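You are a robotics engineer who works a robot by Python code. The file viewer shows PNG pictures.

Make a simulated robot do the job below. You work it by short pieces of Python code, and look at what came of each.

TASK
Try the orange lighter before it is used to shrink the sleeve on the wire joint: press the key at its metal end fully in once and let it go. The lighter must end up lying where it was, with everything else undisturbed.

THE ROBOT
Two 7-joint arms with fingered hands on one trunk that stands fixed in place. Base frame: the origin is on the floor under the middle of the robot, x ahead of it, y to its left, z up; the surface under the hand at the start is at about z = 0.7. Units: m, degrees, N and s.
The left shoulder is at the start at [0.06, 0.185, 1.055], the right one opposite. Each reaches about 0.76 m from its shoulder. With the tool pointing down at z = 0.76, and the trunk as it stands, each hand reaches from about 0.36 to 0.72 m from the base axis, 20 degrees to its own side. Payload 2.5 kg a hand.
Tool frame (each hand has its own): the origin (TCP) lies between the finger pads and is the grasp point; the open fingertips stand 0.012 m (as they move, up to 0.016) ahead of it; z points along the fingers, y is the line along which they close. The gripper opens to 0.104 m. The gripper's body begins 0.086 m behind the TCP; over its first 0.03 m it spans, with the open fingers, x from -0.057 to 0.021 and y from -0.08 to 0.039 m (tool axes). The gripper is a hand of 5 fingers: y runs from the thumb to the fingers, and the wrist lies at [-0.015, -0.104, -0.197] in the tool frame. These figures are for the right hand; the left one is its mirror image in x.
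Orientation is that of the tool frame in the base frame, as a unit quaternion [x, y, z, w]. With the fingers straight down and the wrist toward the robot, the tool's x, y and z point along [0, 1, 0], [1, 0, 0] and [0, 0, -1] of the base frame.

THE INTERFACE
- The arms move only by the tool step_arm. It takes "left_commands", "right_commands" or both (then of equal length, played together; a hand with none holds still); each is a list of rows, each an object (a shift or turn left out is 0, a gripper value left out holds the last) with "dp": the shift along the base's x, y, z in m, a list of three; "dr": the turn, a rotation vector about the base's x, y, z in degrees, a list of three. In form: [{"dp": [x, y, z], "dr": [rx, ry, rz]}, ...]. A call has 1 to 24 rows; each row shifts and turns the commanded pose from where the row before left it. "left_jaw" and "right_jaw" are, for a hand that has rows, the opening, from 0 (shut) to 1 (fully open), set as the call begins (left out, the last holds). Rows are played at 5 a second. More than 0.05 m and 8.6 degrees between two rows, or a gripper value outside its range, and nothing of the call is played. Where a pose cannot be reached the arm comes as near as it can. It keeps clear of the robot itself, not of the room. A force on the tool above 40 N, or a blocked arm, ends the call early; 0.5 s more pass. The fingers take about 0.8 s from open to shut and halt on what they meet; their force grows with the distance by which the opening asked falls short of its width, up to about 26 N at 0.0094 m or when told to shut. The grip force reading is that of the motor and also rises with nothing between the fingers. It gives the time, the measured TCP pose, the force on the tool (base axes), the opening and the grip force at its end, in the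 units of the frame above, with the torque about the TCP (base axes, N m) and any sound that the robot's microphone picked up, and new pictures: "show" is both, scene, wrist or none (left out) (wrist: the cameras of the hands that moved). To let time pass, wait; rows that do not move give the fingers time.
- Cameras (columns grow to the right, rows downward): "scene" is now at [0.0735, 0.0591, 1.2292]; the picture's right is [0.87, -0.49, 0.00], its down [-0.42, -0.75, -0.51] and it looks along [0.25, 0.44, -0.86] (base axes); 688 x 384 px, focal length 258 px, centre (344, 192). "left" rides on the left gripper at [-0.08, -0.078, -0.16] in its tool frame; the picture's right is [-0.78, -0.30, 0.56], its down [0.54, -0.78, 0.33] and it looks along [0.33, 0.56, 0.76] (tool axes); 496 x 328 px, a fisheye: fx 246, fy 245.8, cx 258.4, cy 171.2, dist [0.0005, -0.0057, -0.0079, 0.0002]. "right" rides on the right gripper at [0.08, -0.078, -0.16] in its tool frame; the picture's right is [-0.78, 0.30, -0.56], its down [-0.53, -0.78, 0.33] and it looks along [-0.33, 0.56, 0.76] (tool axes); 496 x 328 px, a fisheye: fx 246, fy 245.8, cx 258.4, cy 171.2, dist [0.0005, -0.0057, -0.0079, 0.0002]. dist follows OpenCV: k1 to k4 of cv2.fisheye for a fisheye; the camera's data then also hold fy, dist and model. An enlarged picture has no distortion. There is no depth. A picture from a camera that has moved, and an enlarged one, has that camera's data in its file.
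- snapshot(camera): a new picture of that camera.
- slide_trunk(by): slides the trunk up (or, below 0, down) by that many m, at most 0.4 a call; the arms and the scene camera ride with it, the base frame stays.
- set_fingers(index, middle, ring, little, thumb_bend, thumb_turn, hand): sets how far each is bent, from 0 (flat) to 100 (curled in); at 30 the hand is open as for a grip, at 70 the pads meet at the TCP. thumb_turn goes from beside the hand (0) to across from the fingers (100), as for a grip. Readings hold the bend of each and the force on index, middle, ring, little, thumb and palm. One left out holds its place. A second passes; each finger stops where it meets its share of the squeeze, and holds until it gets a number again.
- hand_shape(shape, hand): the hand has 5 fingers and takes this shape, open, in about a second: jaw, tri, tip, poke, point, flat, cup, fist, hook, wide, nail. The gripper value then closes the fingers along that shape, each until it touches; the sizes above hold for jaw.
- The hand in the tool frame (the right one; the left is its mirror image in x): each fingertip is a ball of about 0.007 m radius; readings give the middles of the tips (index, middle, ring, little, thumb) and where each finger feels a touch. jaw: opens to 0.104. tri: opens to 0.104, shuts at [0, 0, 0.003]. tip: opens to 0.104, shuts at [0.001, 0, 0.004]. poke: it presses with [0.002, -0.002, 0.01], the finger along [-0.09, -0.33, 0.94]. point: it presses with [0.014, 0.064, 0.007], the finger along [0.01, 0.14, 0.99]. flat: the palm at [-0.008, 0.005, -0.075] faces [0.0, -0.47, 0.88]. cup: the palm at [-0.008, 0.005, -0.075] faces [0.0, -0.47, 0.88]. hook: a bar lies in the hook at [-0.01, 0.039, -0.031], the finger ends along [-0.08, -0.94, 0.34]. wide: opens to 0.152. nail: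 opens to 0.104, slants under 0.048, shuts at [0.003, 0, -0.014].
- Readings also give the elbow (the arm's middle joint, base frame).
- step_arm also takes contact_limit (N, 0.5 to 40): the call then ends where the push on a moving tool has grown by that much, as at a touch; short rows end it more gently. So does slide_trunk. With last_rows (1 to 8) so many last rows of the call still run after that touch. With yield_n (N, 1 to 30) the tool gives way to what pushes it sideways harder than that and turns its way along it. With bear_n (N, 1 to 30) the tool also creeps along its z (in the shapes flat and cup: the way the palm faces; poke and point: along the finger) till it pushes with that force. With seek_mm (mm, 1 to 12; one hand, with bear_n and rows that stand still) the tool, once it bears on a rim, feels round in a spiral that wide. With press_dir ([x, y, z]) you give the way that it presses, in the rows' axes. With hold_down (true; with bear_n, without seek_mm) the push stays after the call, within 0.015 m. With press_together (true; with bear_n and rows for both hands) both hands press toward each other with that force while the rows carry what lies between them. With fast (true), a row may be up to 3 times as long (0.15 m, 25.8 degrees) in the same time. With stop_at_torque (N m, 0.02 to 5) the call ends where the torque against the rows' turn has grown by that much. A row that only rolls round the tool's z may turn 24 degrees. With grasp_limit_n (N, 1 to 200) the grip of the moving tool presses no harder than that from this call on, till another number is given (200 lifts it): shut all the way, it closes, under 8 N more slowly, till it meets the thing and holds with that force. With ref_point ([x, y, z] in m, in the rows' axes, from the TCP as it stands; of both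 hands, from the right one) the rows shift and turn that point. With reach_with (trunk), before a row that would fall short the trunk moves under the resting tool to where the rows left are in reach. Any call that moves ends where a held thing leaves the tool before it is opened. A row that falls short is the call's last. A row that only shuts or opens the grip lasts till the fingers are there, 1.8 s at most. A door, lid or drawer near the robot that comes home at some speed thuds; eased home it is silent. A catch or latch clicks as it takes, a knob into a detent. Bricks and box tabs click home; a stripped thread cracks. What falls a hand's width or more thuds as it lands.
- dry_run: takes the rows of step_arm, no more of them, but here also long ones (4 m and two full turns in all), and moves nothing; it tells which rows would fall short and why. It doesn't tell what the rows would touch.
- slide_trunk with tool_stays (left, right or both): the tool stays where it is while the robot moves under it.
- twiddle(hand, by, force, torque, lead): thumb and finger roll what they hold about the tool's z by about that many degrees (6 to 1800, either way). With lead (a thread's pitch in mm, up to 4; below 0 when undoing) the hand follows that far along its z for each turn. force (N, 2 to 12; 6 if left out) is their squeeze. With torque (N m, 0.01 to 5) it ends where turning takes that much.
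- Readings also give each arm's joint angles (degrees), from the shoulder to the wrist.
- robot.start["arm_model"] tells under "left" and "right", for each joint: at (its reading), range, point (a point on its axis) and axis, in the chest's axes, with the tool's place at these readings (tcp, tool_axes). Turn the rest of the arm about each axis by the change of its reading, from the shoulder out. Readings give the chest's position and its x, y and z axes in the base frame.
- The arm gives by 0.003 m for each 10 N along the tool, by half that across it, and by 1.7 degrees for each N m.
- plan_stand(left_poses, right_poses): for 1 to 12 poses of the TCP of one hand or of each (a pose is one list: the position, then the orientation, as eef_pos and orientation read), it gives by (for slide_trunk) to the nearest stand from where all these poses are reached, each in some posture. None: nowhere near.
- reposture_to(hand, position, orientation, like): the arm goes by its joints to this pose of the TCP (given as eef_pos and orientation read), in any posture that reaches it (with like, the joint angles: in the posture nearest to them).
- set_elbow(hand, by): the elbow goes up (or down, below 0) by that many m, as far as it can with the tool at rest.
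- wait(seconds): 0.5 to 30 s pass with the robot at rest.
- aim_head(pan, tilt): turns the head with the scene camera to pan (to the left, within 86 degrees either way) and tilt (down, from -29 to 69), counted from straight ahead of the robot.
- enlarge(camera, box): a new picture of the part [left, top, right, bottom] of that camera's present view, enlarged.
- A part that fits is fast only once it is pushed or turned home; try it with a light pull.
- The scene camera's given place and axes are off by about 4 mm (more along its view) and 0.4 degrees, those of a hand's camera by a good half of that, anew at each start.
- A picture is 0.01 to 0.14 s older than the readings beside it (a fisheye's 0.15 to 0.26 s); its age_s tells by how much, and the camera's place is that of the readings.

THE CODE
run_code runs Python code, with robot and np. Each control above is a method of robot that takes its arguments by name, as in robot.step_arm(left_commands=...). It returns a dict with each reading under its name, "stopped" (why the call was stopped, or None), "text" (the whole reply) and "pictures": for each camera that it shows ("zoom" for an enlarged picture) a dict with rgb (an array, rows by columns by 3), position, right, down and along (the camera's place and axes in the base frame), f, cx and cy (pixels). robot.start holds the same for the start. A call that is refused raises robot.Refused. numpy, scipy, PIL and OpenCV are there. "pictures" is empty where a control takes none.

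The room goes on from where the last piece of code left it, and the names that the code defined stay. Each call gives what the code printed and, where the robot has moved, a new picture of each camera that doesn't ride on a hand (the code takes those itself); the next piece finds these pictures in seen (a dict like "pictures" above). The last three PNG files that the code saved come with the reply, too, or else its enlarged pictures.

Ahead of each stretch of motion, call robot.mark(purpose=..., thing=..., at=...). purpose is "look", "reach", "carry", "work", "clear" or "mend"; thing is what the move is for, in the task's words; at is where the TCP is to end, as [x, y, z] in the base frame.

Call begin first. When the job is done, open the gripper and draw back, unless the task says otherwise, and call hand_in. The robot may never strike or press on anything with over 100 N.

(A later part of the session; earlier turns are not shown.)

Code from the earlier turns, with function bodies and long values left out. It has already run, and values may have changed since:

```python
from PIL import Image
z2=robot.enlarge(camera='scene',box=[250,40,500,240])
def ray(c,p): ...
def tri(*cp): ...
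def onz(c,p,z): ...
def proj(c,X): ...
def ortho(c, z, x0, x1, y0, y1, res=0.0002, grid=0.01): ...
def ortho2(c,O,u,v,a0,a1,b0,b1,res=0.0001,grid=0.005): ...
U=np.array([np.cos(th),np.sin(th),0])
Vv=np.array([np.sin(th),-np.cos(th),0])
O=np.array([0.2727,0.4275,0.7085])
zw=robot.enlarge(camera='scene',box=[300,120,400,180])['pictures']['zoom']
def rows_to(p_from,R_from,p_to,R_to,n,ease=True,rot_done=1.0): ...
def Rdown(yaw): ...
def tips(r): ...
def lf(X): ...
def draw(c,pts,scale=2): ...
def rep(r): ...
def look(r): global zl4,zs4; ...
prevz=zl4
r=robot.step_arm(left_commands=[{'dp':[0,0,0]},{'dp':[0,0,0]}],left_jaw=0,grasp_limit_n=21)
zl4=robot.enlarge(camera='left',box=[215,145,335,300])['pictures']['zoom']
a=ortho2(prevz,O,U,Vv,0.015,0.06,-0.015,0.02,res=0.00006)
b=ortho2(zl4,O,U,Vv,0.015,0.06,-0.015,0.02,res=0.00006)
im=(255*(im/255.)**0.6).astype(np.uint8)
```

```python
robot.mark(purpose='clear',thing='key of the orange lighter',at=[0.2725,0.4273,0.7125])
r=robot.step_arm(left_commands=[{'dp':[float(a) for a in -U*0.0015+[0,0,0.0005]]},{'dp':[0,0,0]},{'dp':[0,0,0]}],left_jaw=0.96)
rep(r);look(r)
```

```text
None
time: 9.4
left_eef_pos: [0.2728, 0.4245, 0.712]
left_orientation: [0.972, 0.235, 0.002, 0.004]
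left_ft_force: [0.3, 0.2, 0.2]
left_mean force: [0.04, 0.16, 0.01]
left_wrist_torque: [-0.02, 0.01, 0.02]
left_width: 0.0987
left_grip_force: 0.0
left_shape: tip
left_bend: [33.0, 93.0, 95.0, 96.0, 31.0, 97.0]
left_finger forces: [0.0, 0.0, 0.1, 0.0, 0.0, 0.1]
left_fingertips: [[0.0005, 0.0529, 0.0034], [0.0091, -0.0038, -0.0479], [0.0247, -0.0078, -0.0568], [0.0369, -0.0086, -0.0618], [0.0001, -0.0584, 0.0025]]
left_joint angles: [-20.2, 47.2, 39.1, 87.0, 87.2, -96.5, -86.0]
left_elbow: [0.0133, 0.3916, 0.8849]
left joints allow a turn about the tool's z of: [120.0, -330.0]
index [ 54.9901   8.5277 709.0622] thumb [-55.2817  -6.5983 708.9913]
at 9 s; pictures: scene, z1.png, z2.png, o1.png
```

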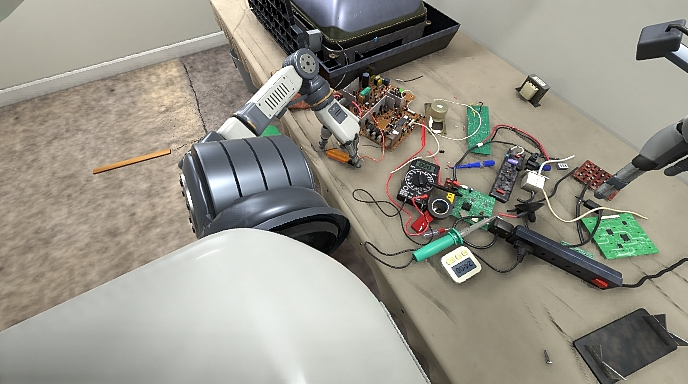

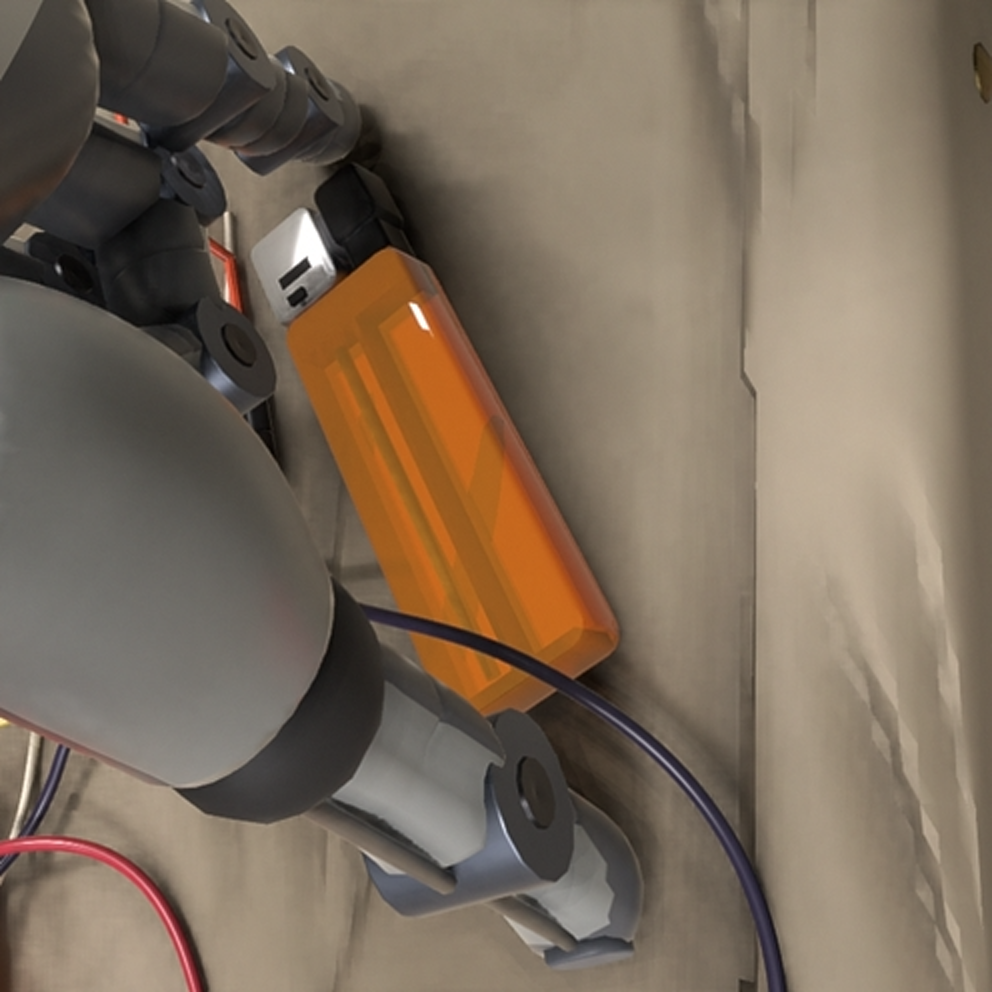

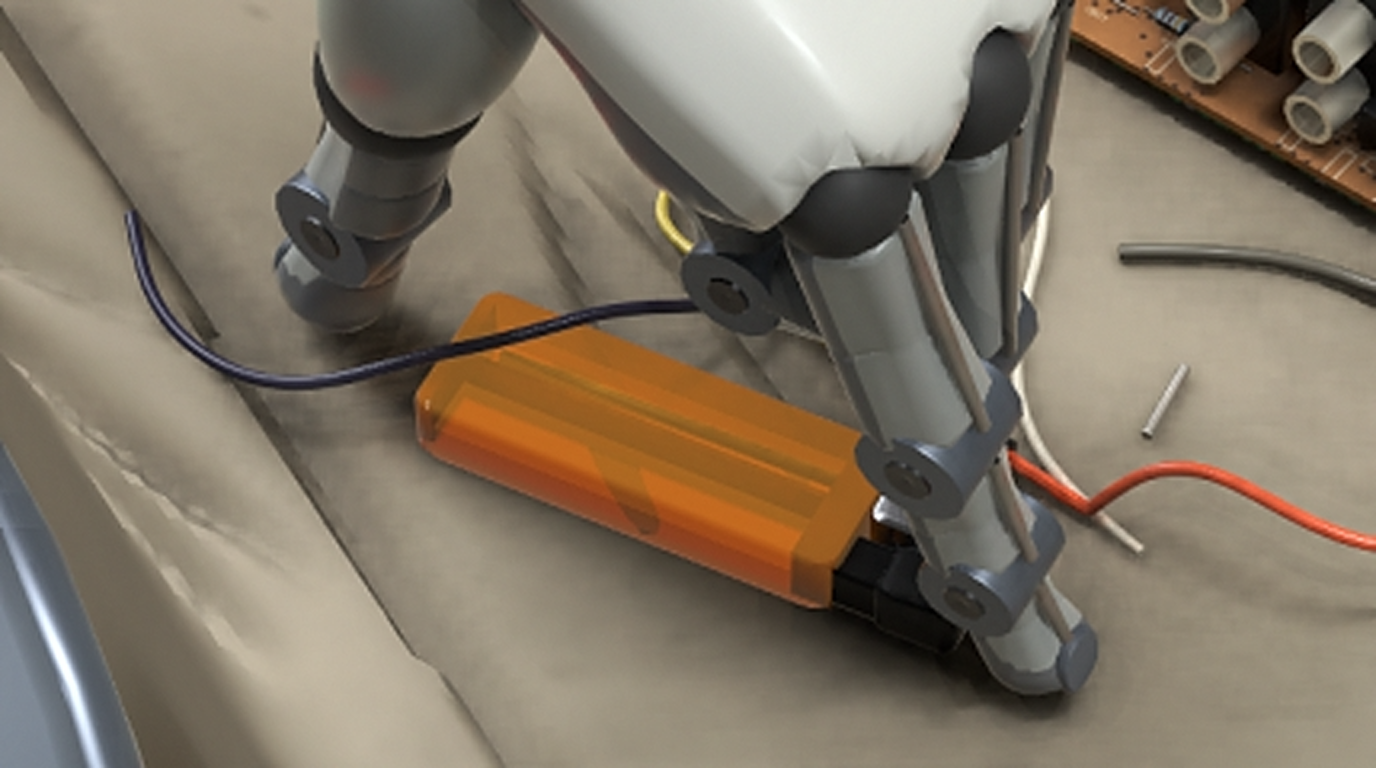

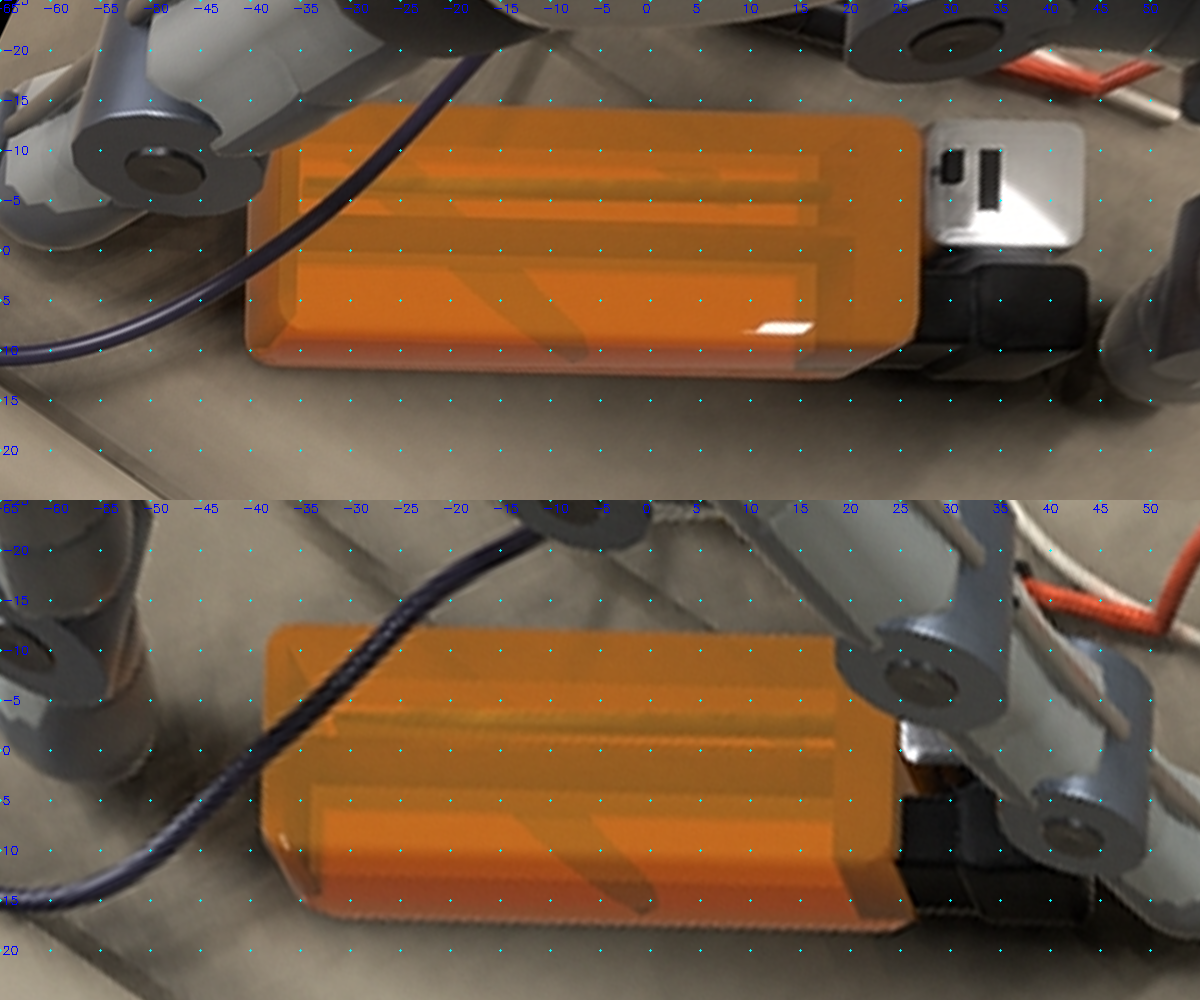

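```python
p=np.array(r['left_eef_pos'])
robot.mark(purpose='clear',thing='orange lighter',at=[float(a) for a in p+[0,0,0.16]])
rows=[{'dp':[0,0,d]} for d in (0.008,0.017,0.03,0.04,0.035,0.02,0.01)]
d=robot.dry_run(left_commands=rows);print(d['text'])
if 'every row is in reach' in d['text']:
    r=robot.step_arm(left_commands=rows,left_jaw=1.0)
    rep(r)
    za=robot.enlarge(camera='scene',box=[300,120,400,180])['pictures']['zoom']
    zb=robot.enlarge(camera='scene',box=[250,40,500,240])['pictures']['zoom']
    Image.fromarray(np.vstack([zw['rgb'],za['rgb']])).save('z1.png')
    Image.fromarray(np.vstack([z2['pictures']['zoom']['rgb'],zb['rgb']])).save('z2.png')
    Image.fromarray(np.vstack([ortho2(zw,O,U,Vv,-0.065,0.055,-0.025,0.025),ortho2(za,O,U,Vv,-0.065,0.055,-0.025,0.025)])).save('o1.png')
```

```text
every row is in reach
left fingertips at the last pose, as now bent (base frame): [[0.296, 0.379, 0.868], [0.278, 0.434, 0.919], [0.29, 0.445, 0.928], [0.301, 0.451, 0.934], [0.245, 0.478, 0.869]]
None
time: 11.1
left_eef_pos: [0.2714, 0.4266, 0.8733]
left_orientation: [0.972, 0.236, 0.002, 0.005]
left_ft_force: [0.1, -1.0, 0.6]
left_wrist_torque: [0.0, 0.02, 0.01]
left_width: 0.0938
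left_grip_force: 0.0
left_shape: tip
left_bend: [32.0, 93.0, 95.0, 96.0, 35.0, 97.0]
left_finger forces: [0.0, 0.1, 0.0, 0.0, 0.0, 0.1]
left_fingertips: [[0.0003, 0.0536, 0.0035], [0.0091, -0.0038, -0.0479], [0.025, -0.0067, -0.0546], [0.0369, -0.0086, -0.0618], [0.0003, -0.0591, 0.0002]]
left_joint angles: [-30.6, 63.9, 59.2, 96.0, 106.7, -105.2, -66.9]
left_elbow: [0.0163, 0.4363, 0.9628]
left joints allow a turn about the tool's z of: [120.0, -150.0]
index [ 53.1525   8.6559 870.372 ] thumb [-58.5055  -6.8447 872.4705]
at 11 s; pictures: scene, z1.png, z2.png, o1.png
```

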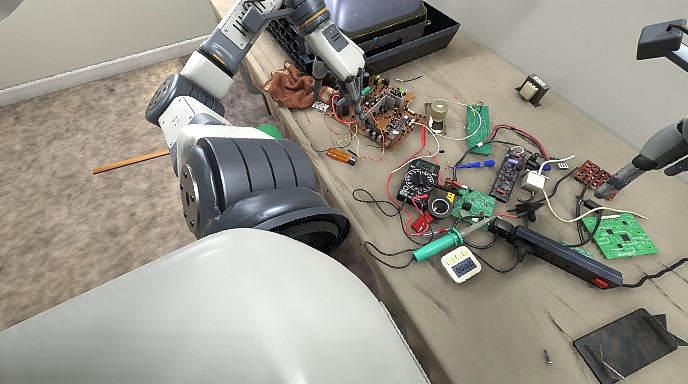

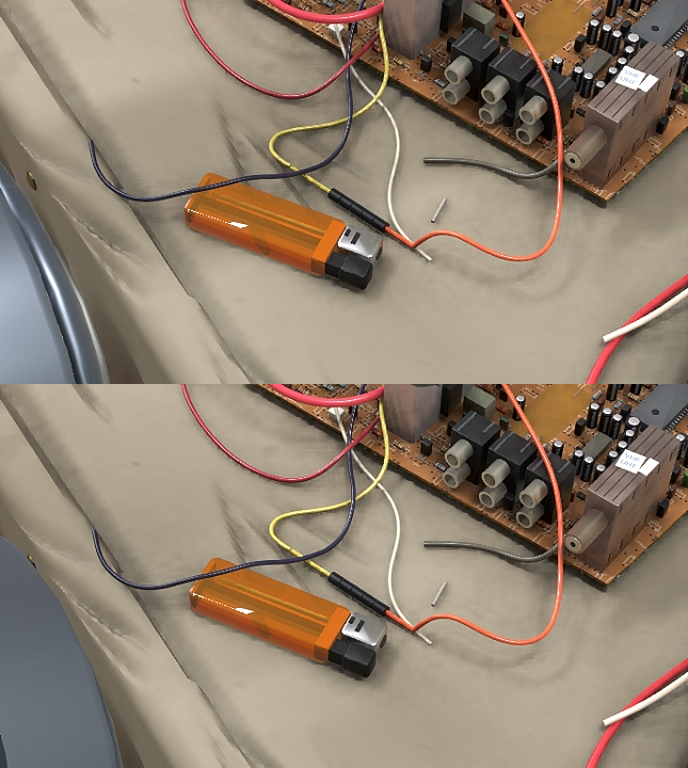

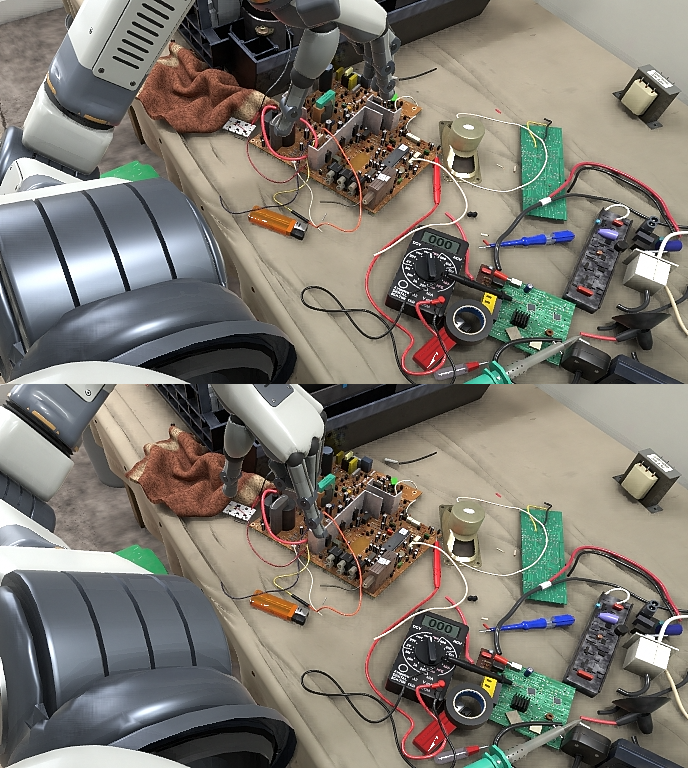

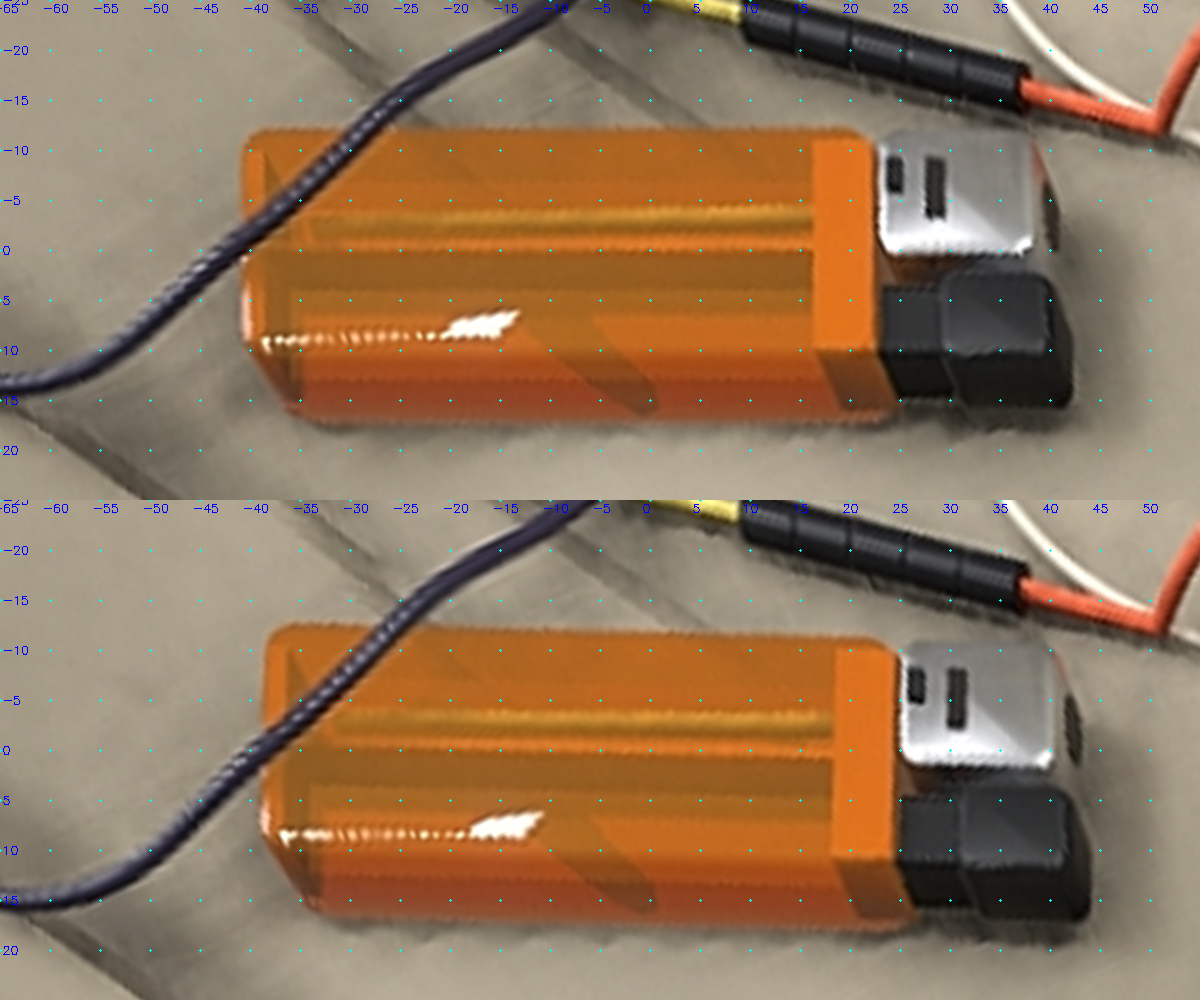

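Request:
hand_in()

```text
Handed in.
```

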